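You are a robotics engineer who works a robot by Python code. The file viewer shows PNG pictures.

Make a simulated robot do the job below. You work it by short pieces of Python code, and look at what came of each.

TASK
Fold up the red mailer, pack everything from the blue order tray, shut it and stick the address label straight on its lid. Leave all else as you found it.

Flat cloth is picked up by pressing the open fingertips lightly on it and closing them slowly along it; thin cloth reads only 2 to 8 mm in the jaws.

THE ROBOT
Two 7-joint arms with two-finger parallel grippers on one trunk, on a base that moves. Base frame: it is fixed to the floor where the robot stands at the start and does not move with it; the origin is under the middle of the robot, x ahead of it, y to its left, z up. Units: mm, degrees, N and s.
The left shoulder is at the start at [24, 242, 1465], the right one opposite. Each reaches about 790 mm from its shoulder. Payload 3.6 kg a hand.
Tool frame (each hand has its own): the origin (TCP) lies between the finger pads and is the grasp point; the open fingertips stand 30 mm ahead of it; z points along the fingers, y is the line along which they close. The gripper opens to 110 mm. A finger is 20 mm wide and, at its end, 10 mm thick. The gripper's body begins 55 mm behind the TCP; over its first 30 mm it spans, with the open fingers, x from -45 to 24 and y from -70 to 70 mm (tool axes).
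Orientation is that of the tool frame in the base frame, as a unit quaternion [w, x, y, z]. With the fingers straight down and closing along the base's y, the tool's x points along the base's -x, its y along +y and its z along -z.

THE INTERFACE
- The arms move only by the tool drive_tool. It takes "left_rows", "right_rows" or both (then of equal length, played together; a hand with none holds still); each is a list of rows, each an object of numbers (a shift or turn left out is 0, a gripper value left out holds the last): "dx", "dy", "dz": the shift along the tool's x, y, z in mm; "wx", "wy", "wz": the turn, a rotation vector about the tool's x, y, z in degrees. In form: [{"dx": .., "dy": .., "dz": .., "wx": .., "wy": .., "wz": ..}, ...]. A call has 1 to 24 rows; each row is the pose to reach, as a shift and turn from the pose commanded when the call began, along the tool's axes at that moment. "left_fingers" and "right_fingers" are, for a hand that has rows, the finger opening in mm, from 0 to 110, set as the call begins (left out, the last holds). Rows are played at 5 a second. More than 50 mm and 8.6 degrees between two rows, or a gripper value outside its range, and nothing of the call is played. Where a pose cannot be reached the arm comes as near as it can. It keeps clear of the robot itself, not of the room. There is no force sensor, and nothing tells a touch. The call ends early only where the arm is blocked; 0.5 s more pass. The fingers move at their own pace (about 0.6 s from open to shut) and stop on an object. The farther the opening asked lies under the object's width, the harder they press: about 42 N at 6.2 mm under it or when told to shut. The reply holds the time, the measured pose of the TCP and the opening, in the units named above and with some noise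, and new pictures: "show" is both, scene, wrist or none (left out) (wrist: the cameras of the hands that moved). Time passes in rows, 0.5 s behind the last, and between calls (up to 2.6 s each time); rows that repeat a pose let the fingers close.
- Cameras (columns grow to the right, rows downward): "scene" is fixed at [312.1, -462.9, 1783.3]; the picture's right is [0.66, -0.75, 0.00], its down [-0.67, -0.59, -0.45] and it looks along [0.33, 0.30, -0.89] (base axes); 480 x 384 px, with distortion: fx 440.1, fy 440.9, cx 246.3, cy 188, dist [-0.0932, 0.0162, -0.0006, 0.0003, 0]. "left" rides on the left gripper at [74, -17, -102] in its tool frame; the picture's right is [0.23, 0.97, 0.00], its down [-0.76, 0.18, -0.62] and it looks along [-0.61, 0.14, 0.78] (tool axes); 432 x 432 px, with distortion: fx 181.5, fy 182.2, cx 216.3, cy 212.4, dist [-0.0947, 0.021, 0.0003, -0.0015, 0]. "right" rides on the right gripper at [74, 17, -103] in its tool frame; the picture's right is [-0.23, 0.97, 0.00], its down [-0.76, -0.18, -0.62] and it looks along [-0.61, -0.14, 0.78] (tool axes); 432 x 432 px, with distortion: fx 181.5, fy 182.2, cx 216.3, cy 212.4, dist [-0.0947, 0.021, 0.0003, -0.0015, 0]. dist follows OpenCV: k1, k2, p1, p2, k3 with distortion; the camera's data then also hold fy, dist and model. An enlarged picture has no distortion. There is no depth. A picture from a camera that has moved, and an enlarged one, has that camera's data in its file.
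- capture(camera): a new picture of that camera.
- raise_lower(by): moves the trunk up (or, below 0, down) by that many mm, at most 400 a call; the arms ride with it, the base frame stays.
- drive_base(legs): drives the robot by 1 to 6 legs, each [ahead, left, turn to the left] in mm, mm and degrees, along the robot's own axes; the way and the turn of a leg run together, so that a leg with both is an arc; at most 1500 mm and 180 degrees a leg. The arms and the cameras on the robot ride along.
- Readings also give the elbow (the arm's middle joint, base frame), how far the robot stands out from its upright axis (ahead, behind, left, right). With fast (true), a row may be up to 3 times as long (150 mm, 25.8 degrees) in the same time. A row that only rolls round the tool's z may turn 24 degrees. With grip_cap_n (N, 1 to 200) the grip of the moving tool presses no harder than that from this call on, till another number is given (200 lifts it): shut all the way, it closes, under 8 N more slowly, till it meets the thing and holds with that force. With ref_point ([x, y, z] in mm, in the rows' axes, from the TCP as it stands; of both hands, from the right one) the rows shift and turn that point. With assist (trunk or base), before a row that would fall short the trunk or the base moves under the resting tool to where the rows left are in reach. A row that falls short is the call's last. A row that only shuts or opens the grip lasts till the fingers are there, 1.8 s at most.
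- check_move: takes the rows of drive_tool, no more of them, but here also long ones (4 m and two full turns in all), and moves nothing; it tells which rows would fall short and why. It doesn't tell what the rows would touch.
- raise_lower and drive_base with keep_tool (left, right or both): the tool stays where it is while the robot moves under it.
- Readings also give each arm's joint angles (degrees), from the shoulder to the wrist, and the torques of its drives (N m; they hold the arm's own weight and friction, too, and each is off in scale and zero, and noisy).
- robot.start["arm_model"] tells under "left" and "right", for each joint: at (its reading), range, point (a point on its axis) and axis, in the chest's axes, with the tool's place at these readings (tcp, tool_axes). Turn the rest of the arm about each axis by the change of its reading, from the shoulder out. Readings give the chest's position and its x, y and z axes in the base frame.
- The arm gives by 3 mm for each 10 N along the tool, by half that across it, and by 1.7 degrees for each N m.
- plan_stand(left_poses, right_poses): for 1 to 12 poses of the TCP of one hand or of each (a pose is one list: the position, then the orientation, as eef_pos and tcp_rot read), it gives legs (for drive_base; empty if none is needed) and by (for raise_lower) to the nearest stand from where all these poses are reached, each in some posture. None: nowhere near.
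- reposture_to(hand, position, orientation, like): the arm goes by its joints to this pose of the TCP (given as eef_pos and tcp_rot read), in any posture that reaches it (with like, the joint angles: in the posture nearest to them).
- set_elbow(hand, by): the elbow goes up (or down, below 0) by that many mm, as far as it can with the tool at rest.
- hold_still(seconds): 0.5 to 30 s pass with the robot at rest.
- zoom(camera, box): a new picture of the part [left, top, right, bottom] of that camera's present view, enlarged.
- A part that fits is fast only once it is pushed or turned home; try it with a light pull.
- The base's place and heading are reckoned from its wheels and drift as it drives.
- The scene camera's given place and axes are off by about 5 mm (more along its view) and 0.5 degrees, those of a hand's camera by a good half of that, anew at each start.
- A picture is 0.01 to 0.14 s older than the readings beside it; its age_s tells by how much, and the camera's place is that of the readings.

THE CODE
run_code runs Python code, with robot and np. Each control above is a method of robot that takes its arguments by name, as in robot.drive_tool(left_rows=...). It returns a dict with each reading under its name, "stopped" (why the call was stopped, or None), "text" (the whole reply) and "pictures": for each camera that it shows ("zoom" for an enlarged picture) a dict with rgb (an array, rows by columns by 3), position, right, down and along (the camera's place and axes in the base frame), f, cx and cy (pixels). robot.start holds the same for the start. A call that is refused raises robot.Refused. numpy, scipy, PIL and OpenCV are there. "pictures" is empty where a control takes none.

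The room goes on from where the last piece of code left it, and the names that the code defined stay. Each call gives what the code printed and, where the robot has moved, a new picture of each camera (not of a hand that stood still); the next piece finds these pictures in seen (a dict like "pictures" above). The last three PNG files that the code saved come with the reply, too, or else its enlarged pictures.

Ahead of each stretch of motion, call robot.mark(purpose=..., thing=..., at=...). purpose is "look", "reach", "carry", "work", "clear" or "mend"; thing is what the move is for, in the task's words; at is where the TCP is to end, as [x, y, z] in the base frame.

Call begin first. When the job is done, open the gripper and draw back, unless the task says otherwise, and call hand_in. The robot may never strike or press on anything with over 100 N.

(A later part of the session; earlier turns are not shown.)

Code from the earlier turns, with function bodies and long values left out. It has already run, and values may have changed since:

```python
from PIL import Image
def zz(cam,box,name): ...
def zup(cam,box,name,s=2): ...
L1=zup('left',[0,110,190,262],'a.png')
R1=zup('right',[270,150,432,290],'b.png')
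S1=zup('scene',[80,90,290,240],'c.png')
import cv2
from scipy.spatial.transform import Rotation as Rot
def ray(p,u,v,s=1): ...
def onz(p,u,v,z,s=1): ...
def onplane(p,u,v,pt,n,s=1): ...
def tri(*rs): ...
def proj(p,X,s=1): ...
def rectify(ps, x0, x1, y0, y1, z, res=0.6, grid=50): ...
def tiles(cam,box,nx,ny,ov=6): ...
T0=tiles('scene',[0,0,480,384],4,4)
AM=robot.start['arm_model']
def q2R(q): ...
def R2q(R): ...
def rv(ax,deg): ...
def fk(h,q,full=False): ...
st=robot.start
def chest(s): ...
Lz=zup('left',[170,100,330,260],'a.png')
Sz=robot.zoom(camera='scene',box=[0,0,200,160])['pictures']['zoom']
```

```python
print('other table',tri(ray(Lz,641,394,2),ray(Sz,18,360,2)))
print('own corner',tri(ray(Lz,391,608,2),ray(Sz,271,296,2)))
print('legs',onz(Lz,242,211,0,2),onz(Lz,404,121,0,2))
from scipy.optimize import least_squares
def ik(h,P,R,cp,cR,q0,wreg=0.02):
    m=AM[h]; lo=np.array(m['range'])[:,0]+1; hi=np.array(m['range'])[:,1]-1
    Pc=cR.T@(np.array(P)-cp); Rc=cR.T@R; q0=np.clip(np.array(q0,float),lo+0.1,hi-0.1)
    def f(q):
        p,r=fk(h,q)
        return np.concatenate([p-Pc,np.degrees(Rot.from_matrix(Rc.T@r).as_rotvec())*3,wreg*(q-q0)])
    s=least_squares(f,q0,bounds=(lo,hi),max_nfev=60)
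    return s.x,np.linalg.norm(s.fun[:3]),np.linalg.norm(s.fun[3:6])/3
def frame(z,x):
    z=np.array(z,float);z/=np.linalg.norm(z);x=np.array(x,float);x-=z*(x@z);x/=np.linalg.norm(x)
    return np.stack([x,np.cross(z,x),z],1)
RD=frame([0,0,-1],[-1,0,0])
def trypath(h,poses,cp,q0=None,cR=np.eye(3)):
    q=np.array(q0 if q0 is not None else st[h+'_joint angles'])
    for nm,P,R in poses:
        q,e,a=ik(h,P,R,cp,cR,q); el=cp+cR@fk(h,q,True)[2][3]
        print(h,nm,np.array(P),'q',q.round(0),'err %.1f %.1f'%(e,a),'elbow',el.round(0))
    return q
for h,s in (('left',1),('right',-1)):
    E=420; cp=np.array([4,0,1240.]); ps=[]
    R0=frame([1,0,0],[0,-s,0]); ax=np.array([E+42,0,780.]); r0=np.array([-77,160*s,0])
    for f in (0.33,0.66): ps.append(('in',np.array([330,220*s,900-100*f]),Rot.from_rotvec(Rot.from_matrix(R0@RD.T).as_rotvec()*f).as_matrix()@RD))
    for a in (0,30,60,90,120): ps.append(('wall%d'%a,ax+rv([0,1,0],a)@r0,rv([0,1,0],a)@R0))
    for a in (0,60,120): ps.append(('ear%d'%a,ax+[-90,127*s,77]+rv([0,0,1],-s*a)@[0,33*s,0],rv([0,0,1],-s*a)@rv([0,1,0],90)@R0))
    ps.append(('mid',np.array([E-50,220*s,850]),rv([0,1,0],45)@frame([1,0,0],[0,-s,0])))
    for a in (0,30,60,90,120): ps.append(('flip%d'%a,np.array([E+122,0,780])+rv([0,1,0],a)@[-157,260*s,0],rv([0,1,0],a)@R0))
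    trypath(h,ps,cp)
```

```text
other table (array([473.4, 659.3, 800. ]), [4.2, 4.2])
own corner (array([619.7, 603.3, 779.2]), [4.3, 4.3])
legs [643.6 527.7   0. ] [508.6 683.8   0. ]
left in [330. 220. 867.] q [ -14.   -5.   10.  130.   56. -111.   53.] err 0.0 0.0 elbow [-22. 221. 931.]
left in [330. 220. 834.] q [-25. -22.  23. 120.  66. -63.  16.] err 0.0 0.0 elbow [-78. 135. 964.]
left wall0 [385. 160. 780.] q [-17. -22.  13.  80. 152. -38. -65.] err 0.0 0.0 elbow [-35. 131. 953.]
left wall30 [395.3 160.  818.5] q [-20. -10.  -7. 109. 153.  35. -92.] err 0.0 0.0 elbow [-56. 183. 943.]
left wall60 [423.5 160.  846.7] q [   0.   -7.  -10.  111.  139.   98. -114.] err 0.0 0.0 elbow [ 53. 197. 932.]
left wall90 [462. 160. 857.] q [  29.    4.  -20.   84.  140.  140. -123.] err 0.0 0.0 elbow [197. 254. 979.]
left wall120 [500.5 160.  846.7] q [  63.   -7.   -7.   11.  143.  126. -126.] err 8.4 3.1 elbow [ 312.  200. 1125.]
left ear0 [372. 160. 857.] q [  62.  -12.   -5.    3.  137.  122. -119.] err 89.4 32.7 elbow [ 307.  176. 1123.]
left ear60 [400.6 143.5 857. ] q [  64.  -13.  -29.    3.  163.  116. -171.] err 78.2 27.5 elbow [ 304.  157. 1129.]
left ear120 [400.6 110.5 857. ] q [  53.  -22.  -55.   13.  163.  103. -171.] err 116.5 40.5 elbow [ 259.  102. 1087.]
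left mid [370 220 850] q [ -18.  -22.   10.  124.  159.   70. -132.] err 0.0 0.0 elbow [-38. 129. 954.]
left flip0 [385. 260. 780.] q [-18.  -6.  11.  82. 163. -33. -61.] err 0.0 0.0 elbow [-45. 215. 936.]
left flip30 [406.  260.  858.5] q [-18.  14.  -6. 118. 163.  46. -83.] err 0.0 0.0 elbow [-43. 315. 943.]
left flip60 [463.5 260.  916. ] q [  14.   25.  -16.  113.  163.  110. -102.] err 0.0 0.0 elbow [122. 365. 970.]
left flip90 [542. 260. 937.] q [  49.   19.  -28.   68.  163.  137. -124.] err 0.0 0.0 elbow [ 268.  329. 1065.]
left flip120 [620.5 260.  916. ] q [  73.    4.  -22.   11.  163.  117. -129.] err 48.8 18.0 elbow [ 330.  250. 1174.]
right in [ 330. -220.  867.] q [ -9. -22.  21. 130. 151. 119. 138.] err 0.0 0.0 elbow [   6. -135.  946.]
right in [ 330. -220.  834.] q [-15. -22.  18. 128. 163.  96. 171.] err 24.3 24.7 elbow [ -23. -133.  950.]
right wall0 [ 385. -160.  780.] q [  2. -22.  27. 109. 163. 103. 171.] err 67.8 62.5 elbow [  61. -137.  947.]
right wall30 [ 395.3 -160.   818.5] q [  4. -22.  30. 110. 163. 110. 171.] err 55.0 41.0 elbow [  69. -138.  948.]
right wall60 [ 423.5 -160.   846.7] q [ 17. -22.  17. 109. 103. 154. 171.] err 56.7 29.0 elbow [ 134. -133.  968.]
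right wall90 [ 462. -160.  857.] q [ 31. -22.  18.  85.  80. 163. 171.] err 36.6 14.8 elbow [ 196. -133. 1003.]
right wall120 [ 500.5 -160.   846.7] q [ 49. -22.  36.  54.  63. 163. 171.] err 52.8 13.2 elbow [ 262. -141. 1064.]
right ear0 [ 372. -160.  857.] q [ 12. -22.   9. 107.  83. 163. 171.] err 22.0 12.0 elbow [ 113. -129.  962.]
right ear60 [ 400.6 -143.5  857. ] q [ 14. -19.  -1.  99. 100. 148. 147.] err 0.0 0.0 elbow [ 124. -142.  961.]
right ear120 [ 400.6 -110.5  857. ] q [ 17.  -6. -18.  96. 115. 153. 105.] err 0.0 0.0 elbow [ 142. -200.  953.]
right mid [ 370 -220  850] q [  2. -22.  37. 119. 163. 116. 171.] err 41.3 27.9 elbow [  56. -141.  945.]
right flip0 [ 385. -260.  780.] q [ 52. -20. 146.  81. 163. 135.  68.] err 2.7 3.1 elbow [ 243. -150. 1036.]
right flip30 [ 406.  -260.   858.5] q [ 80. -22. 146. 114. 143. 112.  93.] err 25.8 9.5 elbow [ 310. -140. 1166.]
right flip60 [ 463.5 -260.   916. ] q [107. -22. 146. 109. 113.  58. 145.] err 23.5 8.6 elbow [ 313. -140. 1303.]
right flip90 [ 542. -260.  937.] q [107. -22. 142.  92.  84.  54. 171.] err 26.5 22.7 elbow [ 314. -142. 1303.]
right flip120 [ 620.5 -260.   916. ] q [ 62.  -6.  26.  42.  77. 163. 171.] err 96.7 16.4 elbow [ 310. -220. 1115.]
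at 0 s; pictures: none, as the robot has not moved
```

```python
def rotm(a,th):
    a=np.asarray(a,float); th=np.asarray(th,float)
    return Rot.from_rotvec(th[...,None]*a).as_matrix()
def sub1(w,u,v):
    up=u-(u@w)[...,None]*w; vp=v-(v@w)[...,None]*w
    return np.arctan2(np.cross(up,vp)@w,(up*vp).sum(-1))
def dec3(w1,w2,w3,R):
    # R=e(w1,a)e(w2,b)e(w3,c); returns two solutions (N,3) rad, nan if none
    v=R@w3; u=w3; c=w1@w2
    al=(c*(w2@u)-v@w1)/(c*c-1); be=(c*(v@w1)-(w2@u))/(c*c-1); cr=np.cross(w1,w2)
    g2=(1-al**2-be**2-2*al*be*c)/(cr@cr); ok=g2>=0; g=np.sqrt(np.maximum(g2,0)); out=[]
    for sg in (1,-1):
        z=al[:,None]*w1+be[:,None]*w2+sg*g[:,None]*cr
        b=sub1(w2,np.broadcast_to(u,z.shape),z); a=sub1(w1,z,v)
        Rr=np.swapaxes(rotm(w1,a)@rotm(w2,b),1,2)@R
        x=np.cross(w3,w2); x/=np.linalg.norm(x)
        cc=sub1(w3,np.broadcast_to(x,z.shape),Rr@x)
        s=np.stack([a,b,cc],1); s[~ok]=np.nan; out.append(s)
    return out
ARM={}
for h in AM:
    m=AM[h]; ax=np.array(m['axis']); ax/=np.linalg.norm(ax,axis=1)[:,None]; pt=np.array(m['point'])
    Rt=np.array(m['tool_axes']).T; U,_,Vt=np.linalg.svd(Rt); Rt=U@Vt
    S=pt[1];W=pt[5]; q4=np.arange(2,144.1,0.5)
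    w=(rotm(ax[3],np.radians(q4-m['at'][3]))@(W-pt[3]))+pt[3]-S
    ARM[h]=dict(ax=ax,pt=pt,Rt=Rt,S=S,off=Rt.T@(W-np.array(m['tcp'])),q4=q4,d=np.linalg.norm(w,axis=1),at=np.array(m['at']),lo=np.array(m['range'])[:,0],hi=np.array(m['range'])[:,1])
print(ARM['left']['d'][::20],ARM['left']['off'])
PSI=np.radians(np.arange(-180,180,4.))
def iks(h,P,R,cp,cR=np.eye(3)):
    A=ARM[h]; ax=A['ax']; Pc=cR.T@(np.array(P,float)-cp); Rc=cR.T@R
    W=Pc+Rc@A['off']-A['S']; d=np.linalg.norm(W); i0=np.argmax(A['d'])
    if d>A['d'][i0] or d<A['d'][-1]: return np.zeros((0,7)),np.zeros((0,3))
    q4=np.interp(-d,-A['d'][i0:],A['q4'][i0:]); R4=rotm(ax[3],np.radians(q4-A['at'][3]))
    w=R4@(A['pt'][5]-A['pt'][3])+A['pt'][3]-A['S']
    R0=Rot.align_vectors([W],[w])[0].as_matrix(); R3=rotm(W/d,PSI)@R0
    el=(R3@(A['pt'][3]-A['S'])+A['S'])@cR.T+cp
    Rw=np.swapaxes(R3@R4,1,2)@Rc@A['Rt'].T; Q=[];E=[]
    for s1 in dec3(ax[0],ax[1],ax[2],R3):
        for s2 in dec3(ax[4],ax[5],ax[6],Rw):
            q=np.degrees(np.concatenate([s1,np.zeros((len(PSI),1)),s2],1))+A['at']; q[:,3]=q4; q=(q+180)%360-180
            ok=np.all((q>=A['lo'])&(q<=A['hi']),1)&(np.abs(q[:,2])<110); Q.append(q[ok]);E.append(el[ok])
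    return np.concatenate(Q),np.concatenate(E)
def interp(poses,mm=25,deg=6):
    out=[poses[0]]
    for (P0,R0),(P1,R1) in zip(poses[:-1],poses[1:]):
        r=Rot.from_matrix(R0.T@R1).as_rotvec(); n=max(1,int(np.ceil(max(np.linalg.norm(np.array(P1)-P0)/mm,np.degrees(np.linalg.norm(r))/deg)-1e-6)))
        for k in range(1,n+1): out.append((np.array(P0)+(np.array(P1)-P0)*k/n,R0@Rot.from_rotvec(r*k/n).as_matrix()))
    return out
def dp(h,poses,cp,cR=np.eye(3),q0=None,jump=28,verbose=False):
    # best (max-min joint margin) continuous path
    A=ARM[h]; prev=None; hist=[]
    for k,(P,R) in enumerate(poses):
        Q,E=iks(h,P,R,cp,cR)
        if len(Q)==0: return ('noIK',k,len(poses))
        mg=np.minimum(Q-A['lo'],A['hi']-Q).min(1)
        if prev is None:
            sc=mg.copy(); bp=None
            if q0 is not None: sc[np.abs(Q-q0).max(1)>jump]=-1e3
        else:
            D=np.abs(Q[:,None]-prev[0][None]).max(2); M=np.where(D<jump,prev[1][None]-D*1e-3,-1e3); bp=M.argmax(1); sc=np.minimum(M.max(1),mg)+mg*1e-3
        if sc.max()<-100: return ('break',k,len(poses))
        prev=(Q,sc); hist.append((Q,E,bp))
    i=sc.argmax(); path=[]
    for Q,E,bp in hist[::-1]:
        path.append((Q[i],E[i])); 
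        if bp is not None: i=bp[i]
    path=path[::-1]
    if verbose:
        for k in range(0,len(path),verbose): print(k,np.array(poses[k][0]).round(0),path[k][0].round(0),path[k][1].round(0))
    return ('ok',round(min(np.minimum(q-A['lo'],A['hi']-q).min() for q,_ in path),1),path[0][0].round(0),path[-1][0].round(0))
h='left';s=1
for cam in (1,-1):
  for E in (380,460):
    for zc in (1050,1150,1250,1350):
        cp=np.array([4,0,zc*1.]); R0=frame([1,0,0],[0,-s*cam,0]); ax=np.array([E+42,0,780.]); r0=np.array([-77,160*s,0])
        a1=[(ax+rv([0,1,0],a)@r0+[-a*0.75,0,0],rv([0,1,0],a)@R0) for a in range(0,121,10)]
        a2=[(ax+[-90,127*s,77]+rv([0,0,1],-s*a)@[0,33*s,0],rv([0,0,1],-s*a)@rv([0,1,0],90)@R0) for a in range(0,121,10)]
        a3=[(np.array([E+122-a*0.7,0,780])+rv([0,1,0],a)@[-157,260*s,0],rv([0,1,0],a)@R0) for a in range(0,116,5)]
        print(cam,E,zc,dp(h,interp(a1+a2),cp),dp(h,interp(a3),cp))
```

```text
[600.9 602.8 600.1 592.9 581.1 565.  544.5 519.9 491.4 459.1 423.4 384.4 342.6 298.2 251.6] [   0.    0. -190.]
1 380 1050 ('noIK', 4, 54) ('noIK', 3, 24)
1 380 1150 ('break', 36, 54) ('noIK', 7, 24)
1 380 1250 ('break', 31, 54) ('ok', np.float64(0.6), array([ -2.,  38., -62.,  83.,  64.,  75.,  26.]), array([  56.,   19.,  -42.,   51.,  161.,  159., -141.]))
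1 380 1350 ('ok', np.float64(9.4), array([ 13.,   8., -89.,  34.,  67.,  93.,  36.]), array([ 51.,  26., -94.,  88.,  77., -83.,  64.])) ('break', 23, 24)
1 460 1050 ('break', 36, 54) ('break', 14, 24)
1 460 1150 ('break', 34, 54) ('break', 19, 24)
1 460 1250 ('ok', np.float64(0.2), array([-10., -11.,   0.,  71., -14.,  34.,  75.]), array([ 61.,  25., -86.,  85.,  94., -95.,  61.])) ('noIK', 22, 24)
1 460 1350 ('noIK', 0, 54) ('noIK', 0, 24)
-1 380 1050 ('noIK', 4, 54) ('noIK', 3, 24)
-1 380 1150 ('ok', np.float64(4.7), array([  34.,   38., -108.,  108.,  -26., -115.,   63.]), array([  53.,   30.,  -67.,  114.,  110., -132.,  -88.])) ('noIK', 7, 24)
-1 380 1250 ('ok', np.float64(20.1), array([ 15.,  29., -89.,  81., -49., -96.,  66.]), array([  62.,   31.,  -94.,  104.,   90.,  -94., -105.])) ('ok', np.float64(12.7), array([ -2.,  39., -62.,  83., -74., -75.,  68.]), array([  68.,   26.,  -76.,   51.,  130., -131.,  -18.]))
-1 380 1350 ('ok', np.float64(31.4), array([ 13.,   8., -89.,  34., -57., -93.,  92.]), array([  51.,   26.,  -94.,   88.,   77.,  -83., -116.])) ('break', 23, 24)
-1 460 1050 ('ok', np.float64(2.6), array([  51.,   42., -105.,  120.,  -13., -109.,   53.]), array([  84.,   29.,  -82.,   98.,  125., -117., -102.])) ('noIK', 22, 24)
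-1 460 1150 ('ok', np.float64(17.9), array([  39.,   36., -102.,   99.,  -27., -101.,   59.]), array([  66.,   27.,  -76.,   95.,  107., -115., -107.])) ('break', 22, 24)
-1 460 1250 ('ok', np.float64(32.7), array([ 24.,  25., -89.,  71., -47., -87.,  66.]), array([  61.,   25.,  -86.,   85.,   94.,  -95., -119.])) ('noIK', 22, 24)
-1 460 1350 ('noIK', 0, 54) ('noIK', 0, 24)
at 0 s; pictures: none, as the robot has not moved
```

```python
robot.mark(purpose='reach',thing='red mailer',at=[530,130,780])
r=robot.raise_lower(by=-200,keep_tool='both'); print(r['text']); last=r
```

```text
time: 4.6
left_eef_pos: [417.7, 474.4, 1051.7]
left_tcp_rot: [-0.001, -0.001, 1.0, 0.001]
left_grip_width: 110.2
left_joint angles: [32.1, 57.7, -6.0, 98.7, 131.0, -157.6, 80.2]
left_joint torques: [13.73, 6.97, 4.81, 2.11, -0.16, -0.03, 0.01]
left_elbow: [155.6, 500.7, 1127.1]
right_eef_pos: [371.8, -295.6, 989.2]
right_tcp_rot: [0.0, 0.0, 1.0, 0.0]
right_grip_width: 110.0
right_joint angles: [26.5, 44.2, -20.2, 123.7, 162.5, 163.6, 148.2]
right_joint torques: [8.37, 6.44, 2.5, 1.04, 0.0, -0.13, -0.1]
right_elbow: [159.4, -453.0, 1061.7]
trunk travel left (down, up): [-378.0, 385.0]
robot x, y, heading: [-1.5, 1.6, -0.1]
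stands out: [469.0, 273.0, 574.0, 530.0]
chest position: [31.7, 0.6, 1265.4]
chest axes: [[0.9962, 0.0, -0.0867], [0.0, 1.0, -0.0001], [0.0867, 0.0001, 0.9962]]
at 5 s; pictures: scene
```

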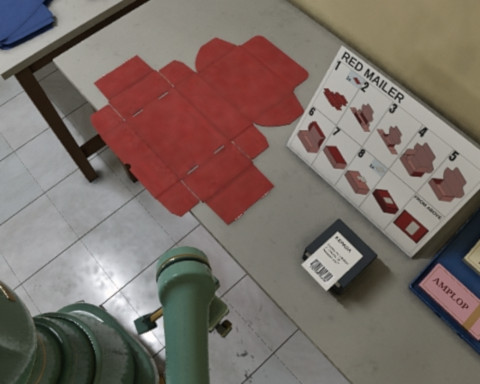

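```python
cp,cR=chest(last); cp=cp-[-1.5,1.6,0]
h='left';s=1
def Ry(a): return rv([0,1,0],a)
def Rz(a): return rv([0,0,1],a)
def Rx(a): return rv([1,0,0],a)
for E in (420,450,480,510):
    R0=frame([1,0,0],[0,s,0]); ax=np.array([E+42,0,780.]); r0=np.array([-77,160*s,0])
    a1=[(ax+Ry(a)@r0+[-a*0.75,0,0],Ry(a)@R0) for a in range(0,121,10)]
    a2=[(ax+[-90,127*s,77]+Rz(-s*a)@[0,33*s,0],Rz(-s*a)@Ry(90)@R0) for a in range(0,121,10)]
    print(E,dp(h,interp(a1+a2),cp,cR)[:2])
    for yaw in (0,30,50):
        a3=[(np.array([E+122-a*0.7,0,780])+Ry(a)@[-157,270*s,0],Ry(a)@Rz(-yaw)@R0) for a in range(0,121,5)]
        print('   flip',yaw,dp(h,interp(a3),cp,cR))
    for yaw in (0,30):
      for cam in (1,-1):
        Rb=Rz(-yaw)@frame([0,-1,0],[cam,0,0])
        a4=[(np.array([E+122,0,780+max(0,60-a)])+Ry(-a)@[55,190,0],Ry(-a)@Rb) for a in range(0,121,5)]
        print('   backear',yaw,cam,dp(h,interp(a4),cp,cR))
```

```text
420 ('ok', np.float64(24.0))
   flip 0 ('noIK', 24, 25)
   flip 30 ('noIK', 24, 25)
   flip 50 ('noIK', 24, 25)
   backear 0 1 ('noIK', 0, 25)
   backear 0 -1 ('noIK', 0, 25)
   backear 30 1 ('noIK', 0, 25)
   backear 30 -1 ('noIK', 0, 25)
450 ('ok', np.float64(28.5))
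   flip 0 ('noIK', 23, 25)
   flip 30 ('noIK', 23, 25)
   flip 50 ('noIK', 22, 25)
   backear 0 1 ('noIK', 0, 25)
   backear 0 -1 ('noIK', 0, 25)
   backear 30 1 ('noIK', 0, 25)
   backear 30 -1 ('noIK', 0, 25)
480 ('ok', np.float64(33.4))
   flip 0 ('noIK', 22, 25)
   flip 30 ('noIK', 22, 25)
   flip 50 ('noIK', 21, 25)
   backear 0 1 ('noIK', 0, 25)
   backear 0 -1 ('noIK', 0, 25)
   backear 30 1 ('noIK', 0, 25)
   backear 30 -1 ('noIK', 0, 25)
510 ('noIK', 24)
   flip 0 ('noIK', 21, 25)
   flip 30 ('break', 20, 25)
   flip 50 ('noIK', 20, 25)
   backear 0 1 ('noIK', 0, 25)
   backear 0 -1 ('noIK', 0, 25)
   backear 30 1 ('noIK', 0, 25)
   backear 30 -1 ('noIK', 0, 25)
at 5 s; pictures: none, as the robot has not moved
```

```python
robot.mark(purpose='reach',thing='red mailer',at=[530,130,780])
r=robot.drive_base(legs=[[140,195,-6.3]]); print(r['text']); last=r
```

```text
time: 7.3
left_eef_pos: [619.8, 614.7, 1051.0]
left_tcp_rot: [0.0, 0.053, 0.999, -0.001]
left_grip_width: 110.2
left_joint angles: [32.1, 57.6, -6.0, 98.6, 130.9, -157.7, 80.2]
left_joint torques: [13.9, 7.13, 4.71, 2.41, -0.15, 0.01, 0.04]
left_elbow: [359.0, 671.6, 1125.1]
right_eef_pos: [492.3, -144.9, 989.9]
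right_tcp_rot: [0.0, 0.052, 0.999, 0.0]
right_grip_width: 110.0
right_joint angles: [26.4, 44.2, -20.2, 123.6, 162.4, 163.6, 148.1]
right_joint torques: [8.38, 6.51, 2.41, 1.26, -0.01, -0.09, -0.07]
right_elbow: [265.5, -278.8, 1057.9]
trunk travel left (down, up): [-379.0, 384.0]
robot x, y, heading: [153.5, 187.0, -5.8]
stands out: [469.0, 299.0, 573.0, 530.0]
chest position: [183.3, 184.6, 1266.7]
chest axes: [[0.9908, -0.1045, -0.0862], [0.1049, 0.9945, 0.0003], [0.0857, -0.0093, 0.9963]]
at 7 s; pictures: scene, right, left
```

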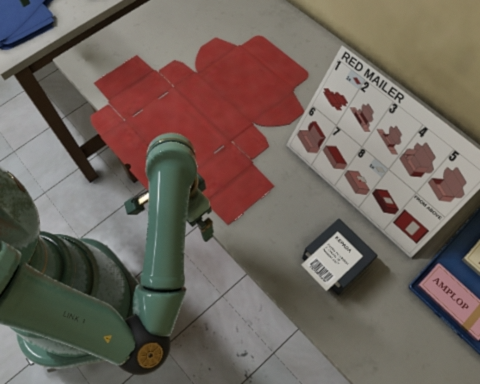

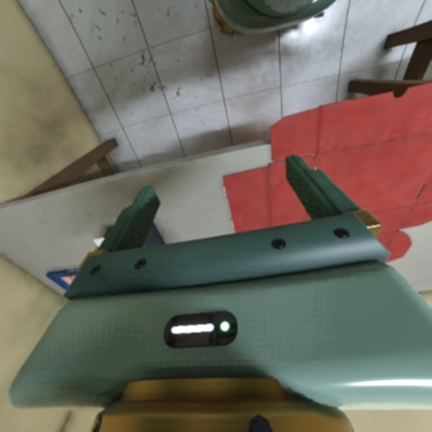

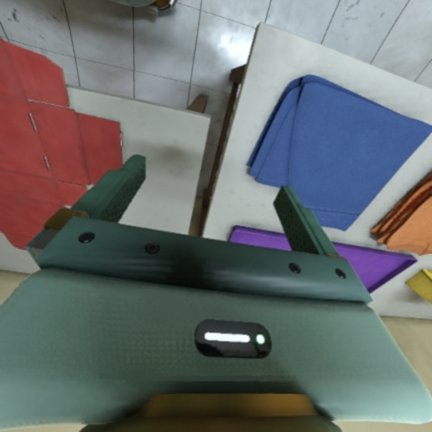

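```python
L2=zup('left',[0,30,150,180],'a.png')
R2=zup('right',[210,85,360,235],'b.png')
R3=zup('right',[312,70,432,190],'c.png')
TL1=tiles('left',[0,20,230,270],2,2); TR1=tiles('right',[200,70,432,280],2,2)
```

```text
at 7 s; pictures: a.png, b.png, c.png
```

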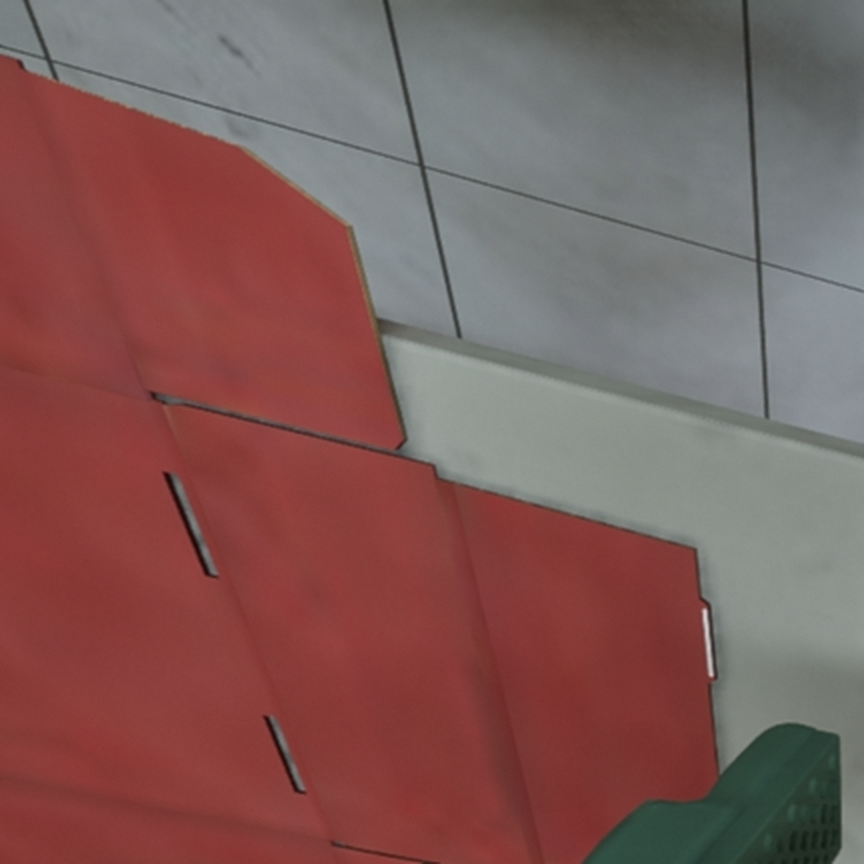

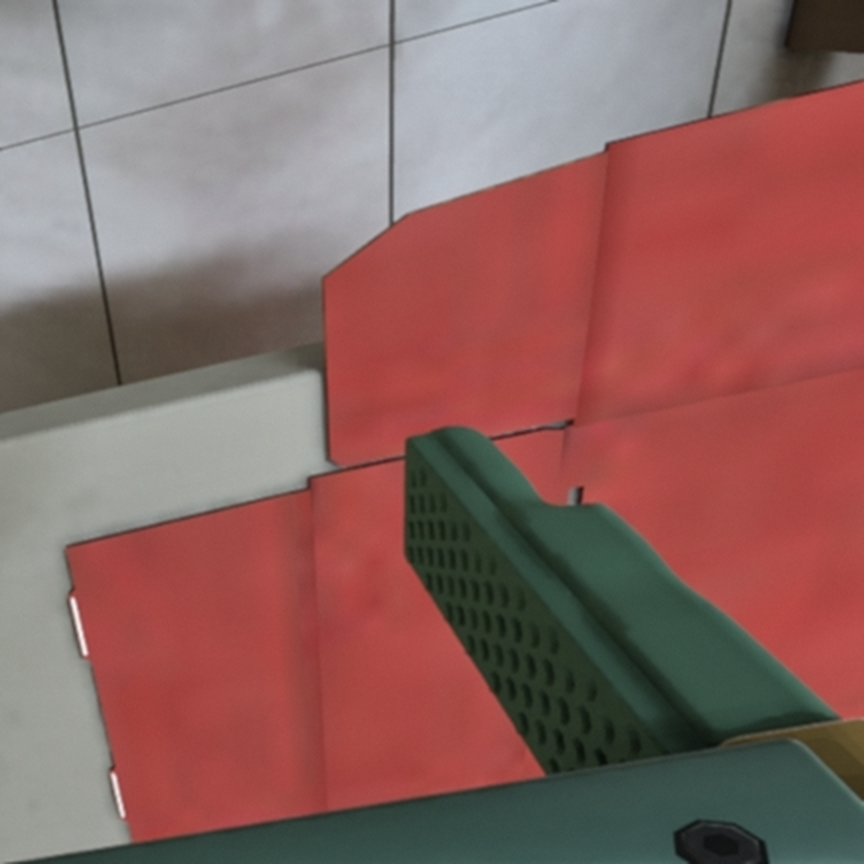

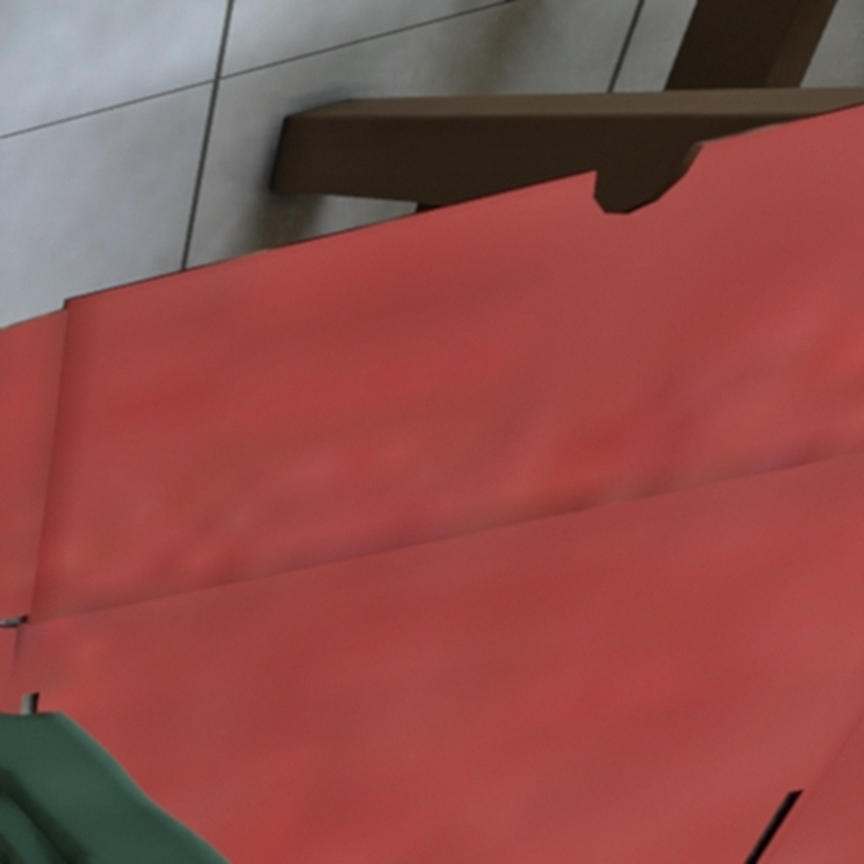

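```python
def pose(s,h): return np.array(s[h+'_eef_pos'],float),q2R(s[h+'_tcp_rot'])
# observations: (pic, cam, epoch, toolpose, name, sx, sy, u, v)   points: (X,Y) symmetric in Y
OBS=[]
def add(p,cam,ep,s,lst,sc=2):
    tp=None if cam=='scene' else pose(s,cam)
    for nm,sy,u,v in lst: OBS.append((p,cam,ep,tp,nm,sy,u,v,sc))
add(S1,'scene',0,st,[('notch',-1,234,405),('notch',1,210,381),('slotF',-1,520,403),('slotB',-1,638,314),('slotF',1,268,146),('slotB',1,385,68),('tipF',1,64,9),('tipF',-1,681,656),('tipB',-1,889,483),('wallF',-1,354,541),('wallF',1,99,259),('e1',-1,425,603),('e2',-1,467,618),('e2',1,51,160),('outF',-1,569,554),('outF',1,132,96),('outB',-1,794,374),('slitF',-1,468,453),('slitF',1,210,182),('slitB',-1,696,279),('slitB',1,434,31),('lidc',-1,792,193)])
add(L1,'left',0,st,[('notch',-1,211,216),('notch',1,263,234),('slotF',-1,34,371),('slotB',-1,95,500),('tipF',1,815,529),('lidc',-1,163,636),('wallF',1,520,311),('outF',1,677,484)])
add(R1,'right',0,st,[('slitF',-1,507,339),('wallF',-1,597,171),('tipF',-1,112,385),('e1',-1,452,197),('e2',-1,374,231)])
add(L2,'left',1,last,[('wallF',1,21,61),('e1',1,241,148),('e2',1,348,227),('slitF',1,152,396),('slotF',1,191,524),('slotB',1,285,754),('outF',1,435,465),('tipF',1,695,549),('slitB',1,332,844)])
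add(R2,'right',1,last,[('wallF',-1,607,145),('e1',-1,406,215),('e2',-1,324,277),('slitF',-1,573,423),('outF',-1,309,478),('tipF',-1,67,548)])
add(R3,'right',1,last,[('wallF',-1,66,300),('slitF',-1,26,620),('notch',-1,595,172),('notch',1,701,144)])
P0={'notch':(-170,11),'slotF':(-45,123),'slotB':(45,123),'tipF':(-79,303),'tipB':(79,303),'wallF':(-170,127),'e1':(-166,180),'e2':(-153,207),'outF':(-85,213),'outB':(85,213),'slitF':(-86,127),'slitB':(86,127),'lidc':(170,120)}
NM=list(P0)
def corr(p,cam,tp,c,od=None):
    # c: 3 shift (tool axes / base), 3 rotation deg
    q=dict(p); Rt=np.eye(3) if tp is None else tp[1]
    dR=Rt@Rot.from_rotvec(np.radians(c[3:])).as_matrix()@Rt.T; pos=np.array(p['position'])+Rt@c[:3]
    if od is not None:
        Ro=Rz(od[2]); ctr=np.array([150,190,0.]); pos=Ro@(pos-ctr)+ctr+[od[0],od[1],0]; dR=Ro@dR
    q['position']=pos
    for k in ('right','down','along'): q[k]=dR@np.array(p[k])
    return q
def unpack(x): return x[:4],{'scene':x[4:10],'left':x[10:16],'right':x[16:22]},x[22:25],dict(zip(NM,x[25:].reshape(-1,2)))
def res(x):
    B,C,od,PT=unpack(x); out=[]
    for p,cam,ep,tp,nm,sy,u,v,sc in OBS:
        q=corr(p,cam,tp,C[cam],od if ep==0 else None)
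        X=Rz(B[3])@[PT[nm][0],PT[nm][1]*sy,0]+B[:3]
        out+=list((proj(q,X,sc)[0]-[u,v])/1.5)
    out+=list(C['scene']/[4,4,6,.4,.4,.4])+list(C['left']/[2,2,2,.25,.25,.25])+list(C['right']/[2,2,2,.25,.25,.25])+list(od/[5,5,0.6])
    for a,b in (('slotF','slotB'),('tipF','tipB'),('outF','outB'),('slitF','slitB')): out+=[(PT[a][0]+PT[b][0])*5,(PT[a][1]-PT[b][1])*5]
    return np.array(out)
x0=np.concatenate([[693,128,780,-6.4],np.zeros(21),np.array([P0[n] for n in NM],float).ravel()])
sol=least_squares(res,x0); B,C,od,PT=unpack(sol.x)
np.set_printoptions(precision=2)
cov=np.linalg.inv(sol.jac.T@sol.jac); print('B',B,np.sqrt(np.diag(cov))[:4]); print(C,od); print(PT); print('rms',np.sqrt(np.mean(sol.fun**2)),np.abs(sol.fun).max())
def fix(p,cam,s=None): return corr(p,cam,None if cam=='scene' else pose(s or last,cam),C[cam],od if cam=='scene' else None)
RB=Rz(B[3]); 
for p,c,uv in ((L2,'left',[(385,336),(620,392),(860,452)]),(R2,'right',[(5,441),(320,370)])):
    for u,v in uv: print(c,RB.T@(onz(fix(p,c),u,v,B[2]-1.5,2)-B[:3]))
```

```text
B [685.23 125.82 779.93  -6.41] [1.89 1.55 2.2  0.14]
{'scene': array([-0.36,  2.72, -5.21, -0.07,  0.46, -0.26]), 'left': array([ 0.55,  0.92,  0.  , -0.38, -0.2 ,  0.13]), 'right': array([-0.64, -1.64, -0.64,  0.07,  0.4 , -0.14])} [0.83 2.85 0.03]
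{'notch': array([-167.52,   10.84]), 'slotF': array([-44.87, 121.61]), 'slotB': array([ 44.82, 121.62]), 'tipF': array([-77.93, 299.15]), 'tipB': array([ 77.88, 299.19]), 'wallF': array([-166.91,  126.17]), 'e1': array([-161.2 ,  180.06]), 'e2': array([-149.05,  204.63]), 'outF': array([-85.18, 212.35]), 'outB': array([ 85.17, 212.35]), 'slitF': array([-86.05, 125.81]), 'slitB': array([ 86.15, 125.85]), 'lidc': array([168.71, 119.65])}
rms 0.7671524243372471 2.4465715597079147
left [-121.41  206.11   -1.5 ]
left [-123.11  278.98   -1.5 ]
left [-124.1   358.57   -1.5 ]
right [-120.32 -311.24   -1.5 ]
right [-121.12 -206.54   -1.5 ]
at 7 s; pictures: none, as the robot has not moved
```

```python
np.set_printoptions(precision=1)
OT=np.array([685.2,125.8,778.4]); RT=Rz(-6.41)
def Wd(P,R=None): return (OT+RT@np.array(P,float),RT@R) if R is not None else OT+RT@np.array(P,float)
def Tb(P,R=None): return (RT.T@(np.array(P,float)-OT),RT.T@R) if R is not None else RT.T@(np.array(P,float)-OT)
SG={'left':1,'right':-1}
cmd={h:pose(last,h) for h in SG}
def mkrows(c,poses):
    rows=[]
    for P,R in poses:
        d=c[1].T@(P-c[0]); w=np.degrees(Rot.from_matrix(c[1].T@R).as_rotvec())
        rows.append(dict(dx=float(d[0]),dy=float(d[1]),dz=float(d[2]),wx=float(w[0]),wy=float(w[1]),wz=float(w[2])))
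    return rows
def nseg(a,b,mm,deg): return max(np.linalg.norm(b[0]-a[0])/mm,np.degrees(Rot.from_matrix(a[1].T@b[1]).magnitude())/deg)
def lerp(a,b,f): return (a[0]+(b[0]-a[0])*f,a[1]@Rot.from_rotvec(Rot.from_matrix(a[1].T@b[1]).as_rotvec()*f).as_matrix())
def plan(paths,mm=40,deg=8):
    # paths: {hand:[(P,R) in table frame]} of equal length -> dense base-frame poses
    hs=list(paths); way={h:[cmd[h]]+[Wd(*p) for p in paths[h]] for h in hs}; out={h:[] for h in hs}
    for i in range(len(way[hs[0]])-1):
        n=max(1,int(np.ceil(max(nseg(way[h][i],way[h][i+1],mm,deg) for h in hs)-1e-6)))
        for h in hs: out[h]+=[lerp(way[h][i],way[h][i+1],k/n) for k in range(1,n+1)]
    return out
def report(r):
    for h in SG:
        P,R=Tb(*pose(r,h)); e=RT.T@(pose(r,h)[0]-cmd[h][0]); ea=np.degrees(Rot.from_matrix(cmd[h][1].T@pose(r,h)[1]).magnitude())
        print(h,P,'err',e,'%.1fdeg'%ea,'grip',r[h+'_grip_width'],'q',np.array(r[h+'_joint angles']).round(0),'tq',np.array(r[h+'_joint torques']))
    if r['stopped']: print('STOPPED',r['stopped'])
def go(paths,fingers={},mm=40,deg=8,quiet=False,**kw):
    global last
    pl=plan(paths,mm,deg); n=len(next(iter(pl.values()))); k=int(np.ceil(n/24)); step=int(np.ceil(n/k))
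    for i in range(0,n,step):
        a=dict(kw)
        for h in pl:
            a[h+'_rows']=mkrows(cmd[h],pl[h][i:i+step])
            if h in fingers and i==0: a[h+'_fingers']=fingers[h]
        r=robot.drive_tool(**a); last=r
        for h in pl: cmd[h]=pl[h][i:i+step][-1]
        if r['stopped']:
            print(r['text']); report(r); raise RuntimeError('stopped')
    if not quiet: print('rows',n,'t',r['time']); report(r)
    return r
def chk(paths):
    a={h+'_rows':mkrows(cmd[h],[Wd(*p) for p in paths[h]]) for h in paths}
    r=robot.check_move(**a); print(r['text']); return r
def dpT(h,poses,q0=None,verbose=False,s=None):
    cp,cR=chest(s or last); return dp(h,interp([Wd(*p) for p in poses]),cp,cR,q0=q0,verbose=verbose)
def H0(h): return frame([1,0,0],[0,SG[h],0])
def stage1(h):
    s=SG[h]; R0=H0(h); ax=np.array([-84.5,0,0.8]); r0=np.array([-75,160*s,0])
    a0=[(np.array([-260,200*s,70.]),Ry(20)@R0),(np.array([-205,160*s,1.]),R0)]
    a1=[(ax+Ry(a)@r0+[-a*0.7,0,0],Ry(a)@R0) for a in range(0,121,30)]
    a2=[(ax+[-84,126*s,75]+Rz(-s*a)@[0,34*s,0],Rz(-s*a)@Ry(90)@R0) for a in range(0,121,60)]
    return a0+a1+a2
for h in SG:
    print(h,Tb(pose(last,h)[0]),dpT(h,stage1(h),verbose=6))
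    print(dpT(h,[Tb(*cmd[h])]+stage1(h),q0=np.array(last[h+'_joint angles'])))
    chk({h:stage1(h)})
```

```text
0 [449. 354. 848.] [-10.  45. -62. 118. -49. -76.  32.] [ 200.  628. 1030.]
6 [545. 303. 779.] [ 20.  26. -89.  75. -50. -95.  69.] [317. 526. 983.]
12 [535. 304. 822.] [ 37.  40. -97. 113.   0. -91.  40.] [ 380.  588. 1046.]
18 [547. 302. 848.] [  63.   41. -101.  116.   59.  -86.   23.] [ 460.  580. 1125.]
24 [566. 300. 848.] [  56.   30.  -77.   86.  108. -111.   -0.] [ 467.  528. 1092.]
30 [543. 303. 852.] [  40.   32.  -61.  103.   91. -119.    7.] [ 413.  548. 1046.]
36 [549. 294. 854.] [  33.   29.  -53.  105.   82. -122.  -24.] [ 392.  535. 1023.]
42 [563. 280. 854.] [  51.   32.  -75.  101.   86. -105.  -58.] [ 448.  544. 1078.]
48 [560. 260. 854.] [ 62.  30. -89. 100.  88. -96. -91.] [ 478.  529. 1110.]
left [-119.6  478.5  272.6] ('ok', np.float64(24.6), array([-10.,  45., -62., 118., -49., -76.,  32.]), array([  72.,   28., -102.,   99.,   90.,  -85., -108.]))
('ok', np.float64(2.9), array([  39.,   68.,  -23.,   98.,  122., -132.,   65.]), array([  72.,   28., -102.,   99.,   90.,  -85., -108.]))
left hand would fall short: row 10 (row 10: the arm would meet the robot's body; short by 6.0 mm and 53.0 degrees; another posture of the arm reaches the last pose; with assist the robot looks for a place from which the rows are in reach)
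0 [404. -44. 848.] [  24.   49. -104.  119.  -26. -107.   57.] [ 222. -280. 1049.]
6 [509. -15. 779.] [ 22.  27. -92.  75. -47. -97.  70.] [ 247. -183.  986.]
12 [499. -14. 822.] [  43.   41. -105.  114.    3.  -94.   46.] [ 309. -255. 1060.]
18 [511. -16. 848.] [  66.   42. -105.  116.   59.  -84.   25.] [ 373. -266. 1136.]
24 [531. -18. 848.] [  56.   31.  -77.   87.  108. -111.   -0.] [ 384. -219. 1093.]
30 [507. -15. 852.] [  48.   37.  -73.  104.   92. -108.    7.] [ 348. -242. 1078.]
36 [515.  -8. 854.] [  44.   36.  -68.  106.   84. -109.  -22.] [ 338. -236. 1063.]
42 [531.   3. 854.] [  43.   32.  -64.  102.   84. -113.  -59.] [ 343. -217. 1052.]
48 [534.  23. 854.] [ 63.  32. -91. 101.  88. -93. -91.] [ 400. -223. 1118.]
right [-161.5 -290.5  211.5] ('ok', np.float64(23.8), array([  24.,   49., -104.,  119.,  -26., -107.,   57.]), array([  70.,   30., -100.,  100.,   89.,  -87., -108.]))
('break', 0, 71)
right hand would fall short: row 3, 4, 5, 6, 7, 10 (row 3: joint 3, 7 at its end (1 is at the shoulder); short by 45.0 mm and 0.0 degrees; another posture of the arm reaches the last pose; with assist the robot looks for a place from which the rows are in reach)
at 7 s; pictures: scene
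```

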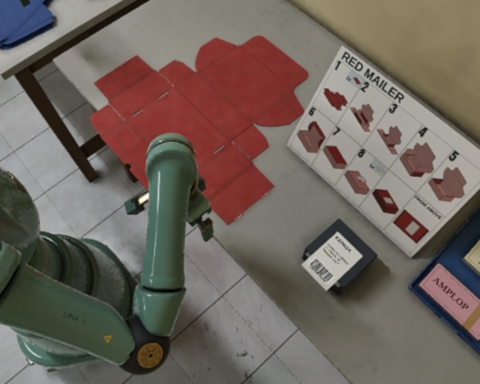

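```python
p=stage1('left')
chk({'left':p[5:]})
chk({'left':[(np.array([-230,260,150.]),Ry(70)@H0('left')),(np.array([-240,220,80.]),Ry(35)@H0('left'))]+p[1:]})
GP=np.array([[x,y,z] for x in(-10,10) for y in(-65,65) for z in(30,)]+[[x,y,z] for x in(-45,24) for y in(-70,70) for z in(-55,-120)]+[[95,y,z] for y in(-35,35) for z in (-90,-125)],float)
def jpath(h,q0,q1,n=12):
    cp,cR=chest(last)
    for f in np.linspace(0,1,n+1):
        P,R,pts,_=fk(h,q0+(q1-q0)*f,True); P=cp+cR@P;R=cR@R
        G=np.array([Tb(P+R@g) for g in GP]); over=G[G[:,0]>-180]
        print('%.2f'%f,Tb(P).round(0),'wrist',Tb(cp+cR@pts[5]).round(0),'elb',Tb(cp+cR@pts[3]).round(0),'minz over table',over[:,2].min().round(0) if len(over) else None)
def near(h,P,R,like):
    cp,cR=chest(last); Q,E=iks(h,*Wd(P,R),cp,cR); return Q[np.linalg.norm(Q-like,axis=1).argmin()]
for h in SG:
    s=SG[h]; q1=near(h,[-250,190*s,60],Ry(15)@H0(h),np.array([5,40,-80,112,-42,-88,45])); print(h,q1)
    jpath(h,np.array(last[h+'_joint angles']),q1)
```

```text
left hand would fall short: row 5 (row 5: the arm would meet the robot's body; short by 6.0 mm and 53.0 degrees; another posture of the arm reaches the last pose; with assist the robot looks for a place from which the rows are in reach)
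left hand would fall short: row 11 (row 11: the arm would meet the robot's body; short by 6.0 mm and 53.0 degrees; another posture of the arm reaches the last pose; with assist the robot looks for a place from which the rows are in reach)
left [  3.9  44.1 -78.7 111.8 -46.5 -88.3  44.8]
0.00 [-122.  480.  275.] wrist [-122.  480.  465.] elb [-386.  507.  349.] minz over table 245.0
0.08 [-125.  483.  233.] wrist [-116.  454.  421.] elb [-389.  502.  338.] minz over table 193.0
0.17 [-129.  486.  197.] wrist [-116.  426.  377.] elb [-393.  496.  327.] minz over table 147.0
0.25 [-133.  486.  165.] wrist [-124.  399.  333.] elb [-398.  491.  316.] minz over table 108.0
0.33 [-137.  482.  137.] wrist [-139.  371.  292.] elb [-404.  485.  305.] minz over table 75.0
0.42 [-140.  473.  114.] wrist [-159.  344.  252.] elb [-412.  480.  295.] minz over table 47.0
0.50 [-143.  457.   95.] wrist [-186.  318.  217.] elb [-420.  474.  285.] minz over table 26.0
0.58 [-146.  432.   79.] wrist [-219.  292.  185.] elb [-429.  469.  276.] minz over table 8.0
0.67 [-152.  398.   66.] wrist [-256.  268.  159.] elb [-440.  463.  268.] minz over table -5.0
0.75 [-164.  355.   57.] wrist [-296.  245.  137.] elb [-451.  457.  260.] minz over table -15.0
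0.83 [-183.  304.   52.] wrist [-340.  225.  122.] elb [-462.  452.  254.] minz over table -19.0
0.92 [-211.  248.   53.] wrist [-386.  206.  112.] elb [-475.  446.  248.] minz over table 105.0
1.00 [-250.  190.   60.] wrist [-434.  190.  109.] elb [-487.  441.  243.] minz over table None
right [  5.6  45.4 -81.2 112.1 -44.7 -91.2  47.3]
0.00 [-163. -290.  213.] wrist [-163. -290.  403.] elb [-373. -449.  282.] minz over table 183.0
0.08 [-102. -346.  207.] wrist [-167. -276.  372.] elb [-380. -448.  277.] minz over table 150.0
0.17 [ -55. -376.  244.] wrist [-174. -262.  340.] elb [-387. -446.  273.] minz over table 172.0
0.25 [ -29. -358.  299.] wrist [-185. -250.  309.] elb [-394. -445.  268.] minz over table 223.0
0.33 [ -29. -294.  341.] wrist [-200. -238.  279.] elb [-402. -444.  264.] minz over table 224.0
0.42 [ -55. -201.  344.] wrist [-218. -227.  250.] elb [-411. -443.  261.] minz over table 239.0
0.50 [-103. -112.  299.] wrist [-241. -217.  222.] elb [-419. -443.  257.] minz over table 205.0
0.58 [-159.  -54.  216.] wrist [-266. -209.  196.] elb [-428. -442.  254.] minz over table 131.0
0.67 [-208.  -42.  120.] wrist [-295. -202.  173.] elb [-437. -441.  252.] minz over table 54.0
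0.75 [-238.  -71.   41.] wrist [-326. -197.  152.] elb [-447. -441.  250.] minz over table None
0.83 [-247. -120.    0.] wrist [-360. -193.  135.] elb [-456. -441.  249.] minz over table None
0.92 [-244. -166.    9.] wrist [-396. -191.  120.] elb [-466. -441.  248.] minz over table None
1.00 [-250. -190.   60.] wrist [-433. -190.  109.] elb [-476. -441.  247.] minz over table None
at 7 s; pictures: scene
```

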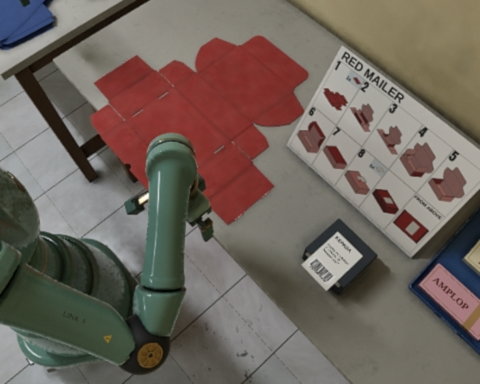

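```python
def ear(h,a,X=-168.5,Y0=0,lean=0):
    s=SG[h]; return (np.array([X,Y0+126*s,76.])+Rz(-s*a)@[0,34*s,0],Rz(-s*a)@Ry(90)@H0(h))
for X in (-168,-130,-85,-40):
    print('X',X); chk({'left':[ear('left',a,X) for a in (0,30,60,70,80,90,100,110,120)]})
print('Y+80'); chk({'left':[ear('left',a,-168,80) for a in (0,30,60,70,80,90,100,110,120)]})
r=robot.check_move(left_rows=mkrows(cmd['left'],[Wd(*ear('left',a)) for a in (0,60,120)])); print({k:v for k,v in r.items() if k!='pictures'})
```

```text
X -168
left hand would fall short: row 6, 7, 8, 9 (row 6: the arm would meet the robot's body; short by 1.0 mm and 80.0 degrees; another posture of the arm reaches the last pose; with assist the robot looks for a place from which the rows are in reach)
X -130
left hand would fall short: row 6, 7, 8, 9 (row 6: the arm would meet the robot's body; short by 1.0 mm and 73.0 degrees; another posture of the arm reaches the last pose; with assist the robot looks for a place from which the rows are in reach)
X -85
left hand would fall short: row 6, 7, 8, 9 (row 6: the arm would meet the robot's body; short by 1.0 mm and 64.0 degrees; another posture of the arm reaches the last pose; with assist the robot looks for a place from which the rows are in reach)
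X -40
left hand would fall short: row 6, 7, 8, 9 (row 6: the arm would meet the robot's body; short by 1.0 mm and 53.0 degrees; another posture of the arm reaches the last pose; with assist the robot looks for a place from which the rows are in reach)
Y+80
left hand would fall short: row 6, 7, 8, 9 (row 6: the arm would meet the robot's body; short by 1.0 mm and 66.0 degrees; another posture of the arm reaches the last pose; with assist the robot looks for a place from which the rows are in reach)
{'stopped': None, 'text': "left hand would fall short: row 3 (row 3: the arm would meet the robot's body; short by 6.0 mm and 53.0 degrees; another posture of the arm reaches the last pose; with assist the robot looks for a place from which the rows are in reach)", 'left hand would fall short': "row 3 (row 3: the arm would meet the robot's body; short by 6.0 mm and 53.0 degrees; another posture of the arm reaches the last pose; with assist the robot looks for a place from which the rows are in reach)"}
at 7 s; pictures: scene
```

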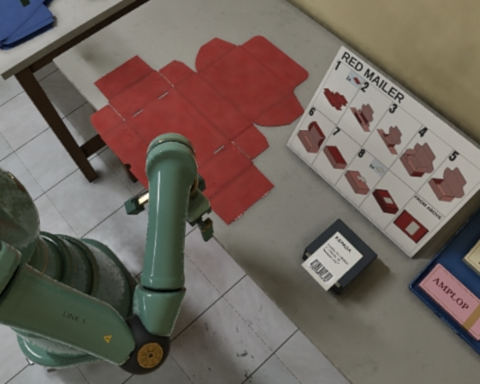

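```python
for h in SG:
  for sg in (1,-1):
    rows=[dict(wz=float(sg*a)) for a in range(12,289,12)]
    print(h,sg,robot.check_move(**{h+'_rows':rows})['text'])
for dxy in ([0,0,150],[0,-250,150],[-100,-300,190]):
    rows=[dict(dx=dxy[0],dy=dxy[1],dz=dxy[2],wz=float(-a)) for a in range(0,277,12)]
    print(dxy,robot.check_move(left_rows=rows)['text'])
```

```text
left 1 left hand would fall short: row 22, 23, 24 (row 22: joint 6, 7 at its end (1 is at the shoulder); short by 2.0 mm and 6.0 degrees; another posture of the arm reaches the last pose; with assist the robot looks for a place from which the rows are in reach)
left -1 left hand would fall short: row 11, 12, 13, 14, 15, 16, 17, 18, 19, 20, 21, 22, 23, 24 (row 11: joint 3, 7 at its end (1 is at the shoulder); short by 1.0 mm and 3.0 degrees; another posture of the arm reaches the last pose; with assist the robot looks for a place from which the rows are in reach)
right 1 right hand would fall short: row 3, 4, 5, 6, 7, 8, 9, 10, 11, 12, 13, 14, 15, 16, 17, 18 (row 3: joint 5, 6, 7 at its end (1 is at the shoulder); short by 1.0 mm and 11.0 degrees; another posture of the arm reaches the last pose; with assist the robot looks for a place from which the rows are in reach)
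right -1 every row is in reach
[0, 0, 150] left hand would fall short: row 22, 23, 24 (row 22: joint 7 at its end (1 is at the shoulder); short by 1.0 mm and 11.0 degrees; another posture of the arm reaches the last pose; with assist the robot looks for a place from which the rows are in reach)
[0, -250, 150] left hand would fall short: row 9, 10, 11, 12, 13, 14, 15, 16, 17, 18, 19, 20, 21, 22, 23, 24 (row 9: joint 3, 7 at its end (1 is at the shoulder); short by 1.0 mm and 3.0 degrees; another posture of the arm reaches the last pose; with assist the robot looks for a place from which the rows are in reach)
[-100, -300, 190] left hand would fall short: row 13, 14, 15, 16, 17, 18, 19, 20, 21, 22, 23, 24 (row 13: the arm would meet the robot's body; short by 0.0 mm and 11.0 degrees; another posture of the arm reaches the last pose; with assist the robot looks for a place from which the rows are in reach)
at 7 s; pictures: scene
```

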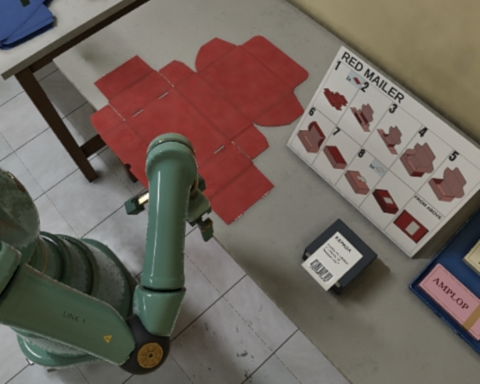

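```python
def mkrows(c,poses):
    rows=[]; pw=np.zeros(3)
    for P,R in poses:
        d=c[1].T@(P-c[0]); w=np.degrees(Rot.from_matrix(c[1].T@R).as_rotvec()); n=np.linalg.norm(w)
        if n>1e-6:
            w2=w*(1-360/n)
            if np.linalg.norm(w2-pw)<np.linalg.norm(w-pw): w=w2
        pw=w
        rows.append(dict(dx=float(d[0]),dy=float(d[1]),dz=float(d[2]),wx=float(w[0]),wy=float(w[1]),wz=float(w[2])))
    return rows
appL=[(np.array([-200,340,190.]),Rz(-50)@RD),(np.array([-240,230,90.]),Ry(40)@H0('left'))]
chk({'left':appL+stage1('left')[1:]})
for P,R in interp([Tb(*cmd['left'])]+appL+stage1('left')[1:2],40,15):
    G=P+GP@R.T; over=G[G[:,0]>-180]; print(P.round(0),over[:,2].min().round(0) if len(over) else None)
h='right';s=-1
q1=near(h,[-260,200*s,110],Ry(25)@H0(h),np.array([5,45,-75,118,-35,-88,38])); print(h,q1)
jpath(h,np.array(last[h+'_joint angles']),q1)
```

```text
every row is in reach
[-120.  479.  273.] 242.0
[-136.  451.  256.] 226.0
[-152.  423.  240.] 209.0
[-168.  395.  223.] 193.0
[-184.  368.  207.] 176.0
[-200.  340.  190.] 160.0
[-208.  318.  170.] 151.0
[-216.  296.  150.] 143.0
[-224.  274.  130.] 136.0
[-232.  252.  110.] 129.0
[-240.  230.   90.] 121.0
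[-228.  207.   60.] 105.0
[-217.  183.   31.] 87.0
[-205.  160.    1.] -64.0
right [  0.5  52.7 -73.6 130.8 -31.8 -89.5  32.1]
0.00 [-163. -290.  213.] wrist [-163. -290.  403.] elb [-373. -449.  282.] minz over table 183.0
0.08 [-106. -344.  212.] wrist [-172. -276.  377.] elb [-382. -450.  279.] minz over table 155.0
0.17 [ -62. -371.  252.] wrist [-184. -264.  351.] elb [-391. -452.  276.] minz over table 181.0
0.25 [ -39. -355.  311.] wrist [-199. -252.  326.] elb [-400. -453.  274.] minz over table 237.0
0.33 [ -43. -295.  360.] wrist [-216. -242.  302.] elb [-410. -455.  272.] minz over table 246.0
0.42 [ -74. -210.  376.] wrist [-237. -233.  280.] elb [-420. -456.  270.] minz over table 270.0
0.50 [-124. -124.  348.] wrist [-259. -224.  260.] elb [-430. -458.  269.] minz over table 253.0
0.58 [-180.  -64.  282.] wrist [-284. -217.  241.] elb [-440. -460.  269.] minz over table 193.0
0.67 [-229.  -42.  199.] wrist [-311. -212.  226.] elb [-450. -462.  269.] minz over table None
0.75 [-259.  -60.  123.] wrist [-340. -207.  212.] elb [-460. -464.  270.] minz over table None
0.83 [-268. -104.   76.] wrist [-370. -204.  202.] elb [-471. -466.  271.] minz over table None
0.92 [-263. -156.   72.] wrist [-401. -201.  195.] elb [-481. -468.  273.] minz over table None
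1.00 [-260. -200.  110.] wrist [-432. -200.  190.] elb [-491. -470.  275.] minz over table None
at 7 s; pictures: scene
```

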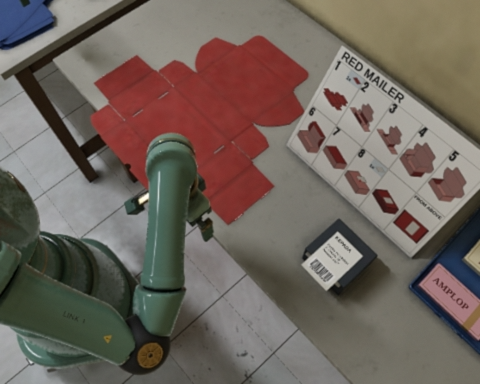

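```python
def repo(h,P,R,like):
    global last
    Pw,Rw=Wd(P,R)
    r=robot.reposture_to(hand=h,position=[float(v) for v in Pw],orientation=R2q(Rw),like=[float(v) for v in like]); last=r; cmd[h]=(Pw,Rw); report(r); return r
def mark(purpose,thing,P): robot.mark(purpose=purpose,thing=thing,at=[float(v) for v in Wd(P)])
mark('reach','red mailer: front ears',[-205,-160,1])
repo('right',[-260,-200,110],Ry(25)@H0('right'),q1)
chk({'right':stage1('right')[1:]})
pre={h:(np.array([-207,160*SG[h],1.]),H0(h)) for h in SG}
c0=Tb(*cmd['right'])
r=go({'left':appL+[pre['left']],'right':[lerp(c0,pre['right'],0.35),lerp(c0,pre['right'],0.7),pre['right']]},fingers={'left':45,'right':45})
```

```text
left [-119.5  478.9  272.4] err [ 0.1  0.3 -0.2] 0.0deg grip 110.2 q [  32.   58.   -6.   98.  131. -158.   80.] tq [13.9  7.3  4.7  2.4 -0.1  0.   0. ]
right [-260.2 -200.2  109.5] err [-0.2 -0.2 -0.5] 0.1deg grip 110.0 q [ -0.  52. -73. 131. -32. -89.  31.] tq [ 1.6  5.4  0.2  3.  -1.2 -0.6 -0.1]
every row is in reach
rows 20 t 17.3
left [-209.   159.9    1.3] err [-2.  -0.1  0.3] 0.3deg grip 45.0 q [ -12.   17.  -44.   79. -101.  -64.   62.] tq [ 1.3  0.6  0.   4.5 -0.5 -0.4  0. ]
right [-208.6 -160.2    1.5] err [-1.6 -0.2  0.5] 0.3deg grip 45.1 q [  6.  28. -75.  79. -66. -89.  65.] tq [ 2.5  2.4 -0.1  2.4 -0.9 -0.8 -0.1]
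at 17 s; pictures: scene, right, left
```

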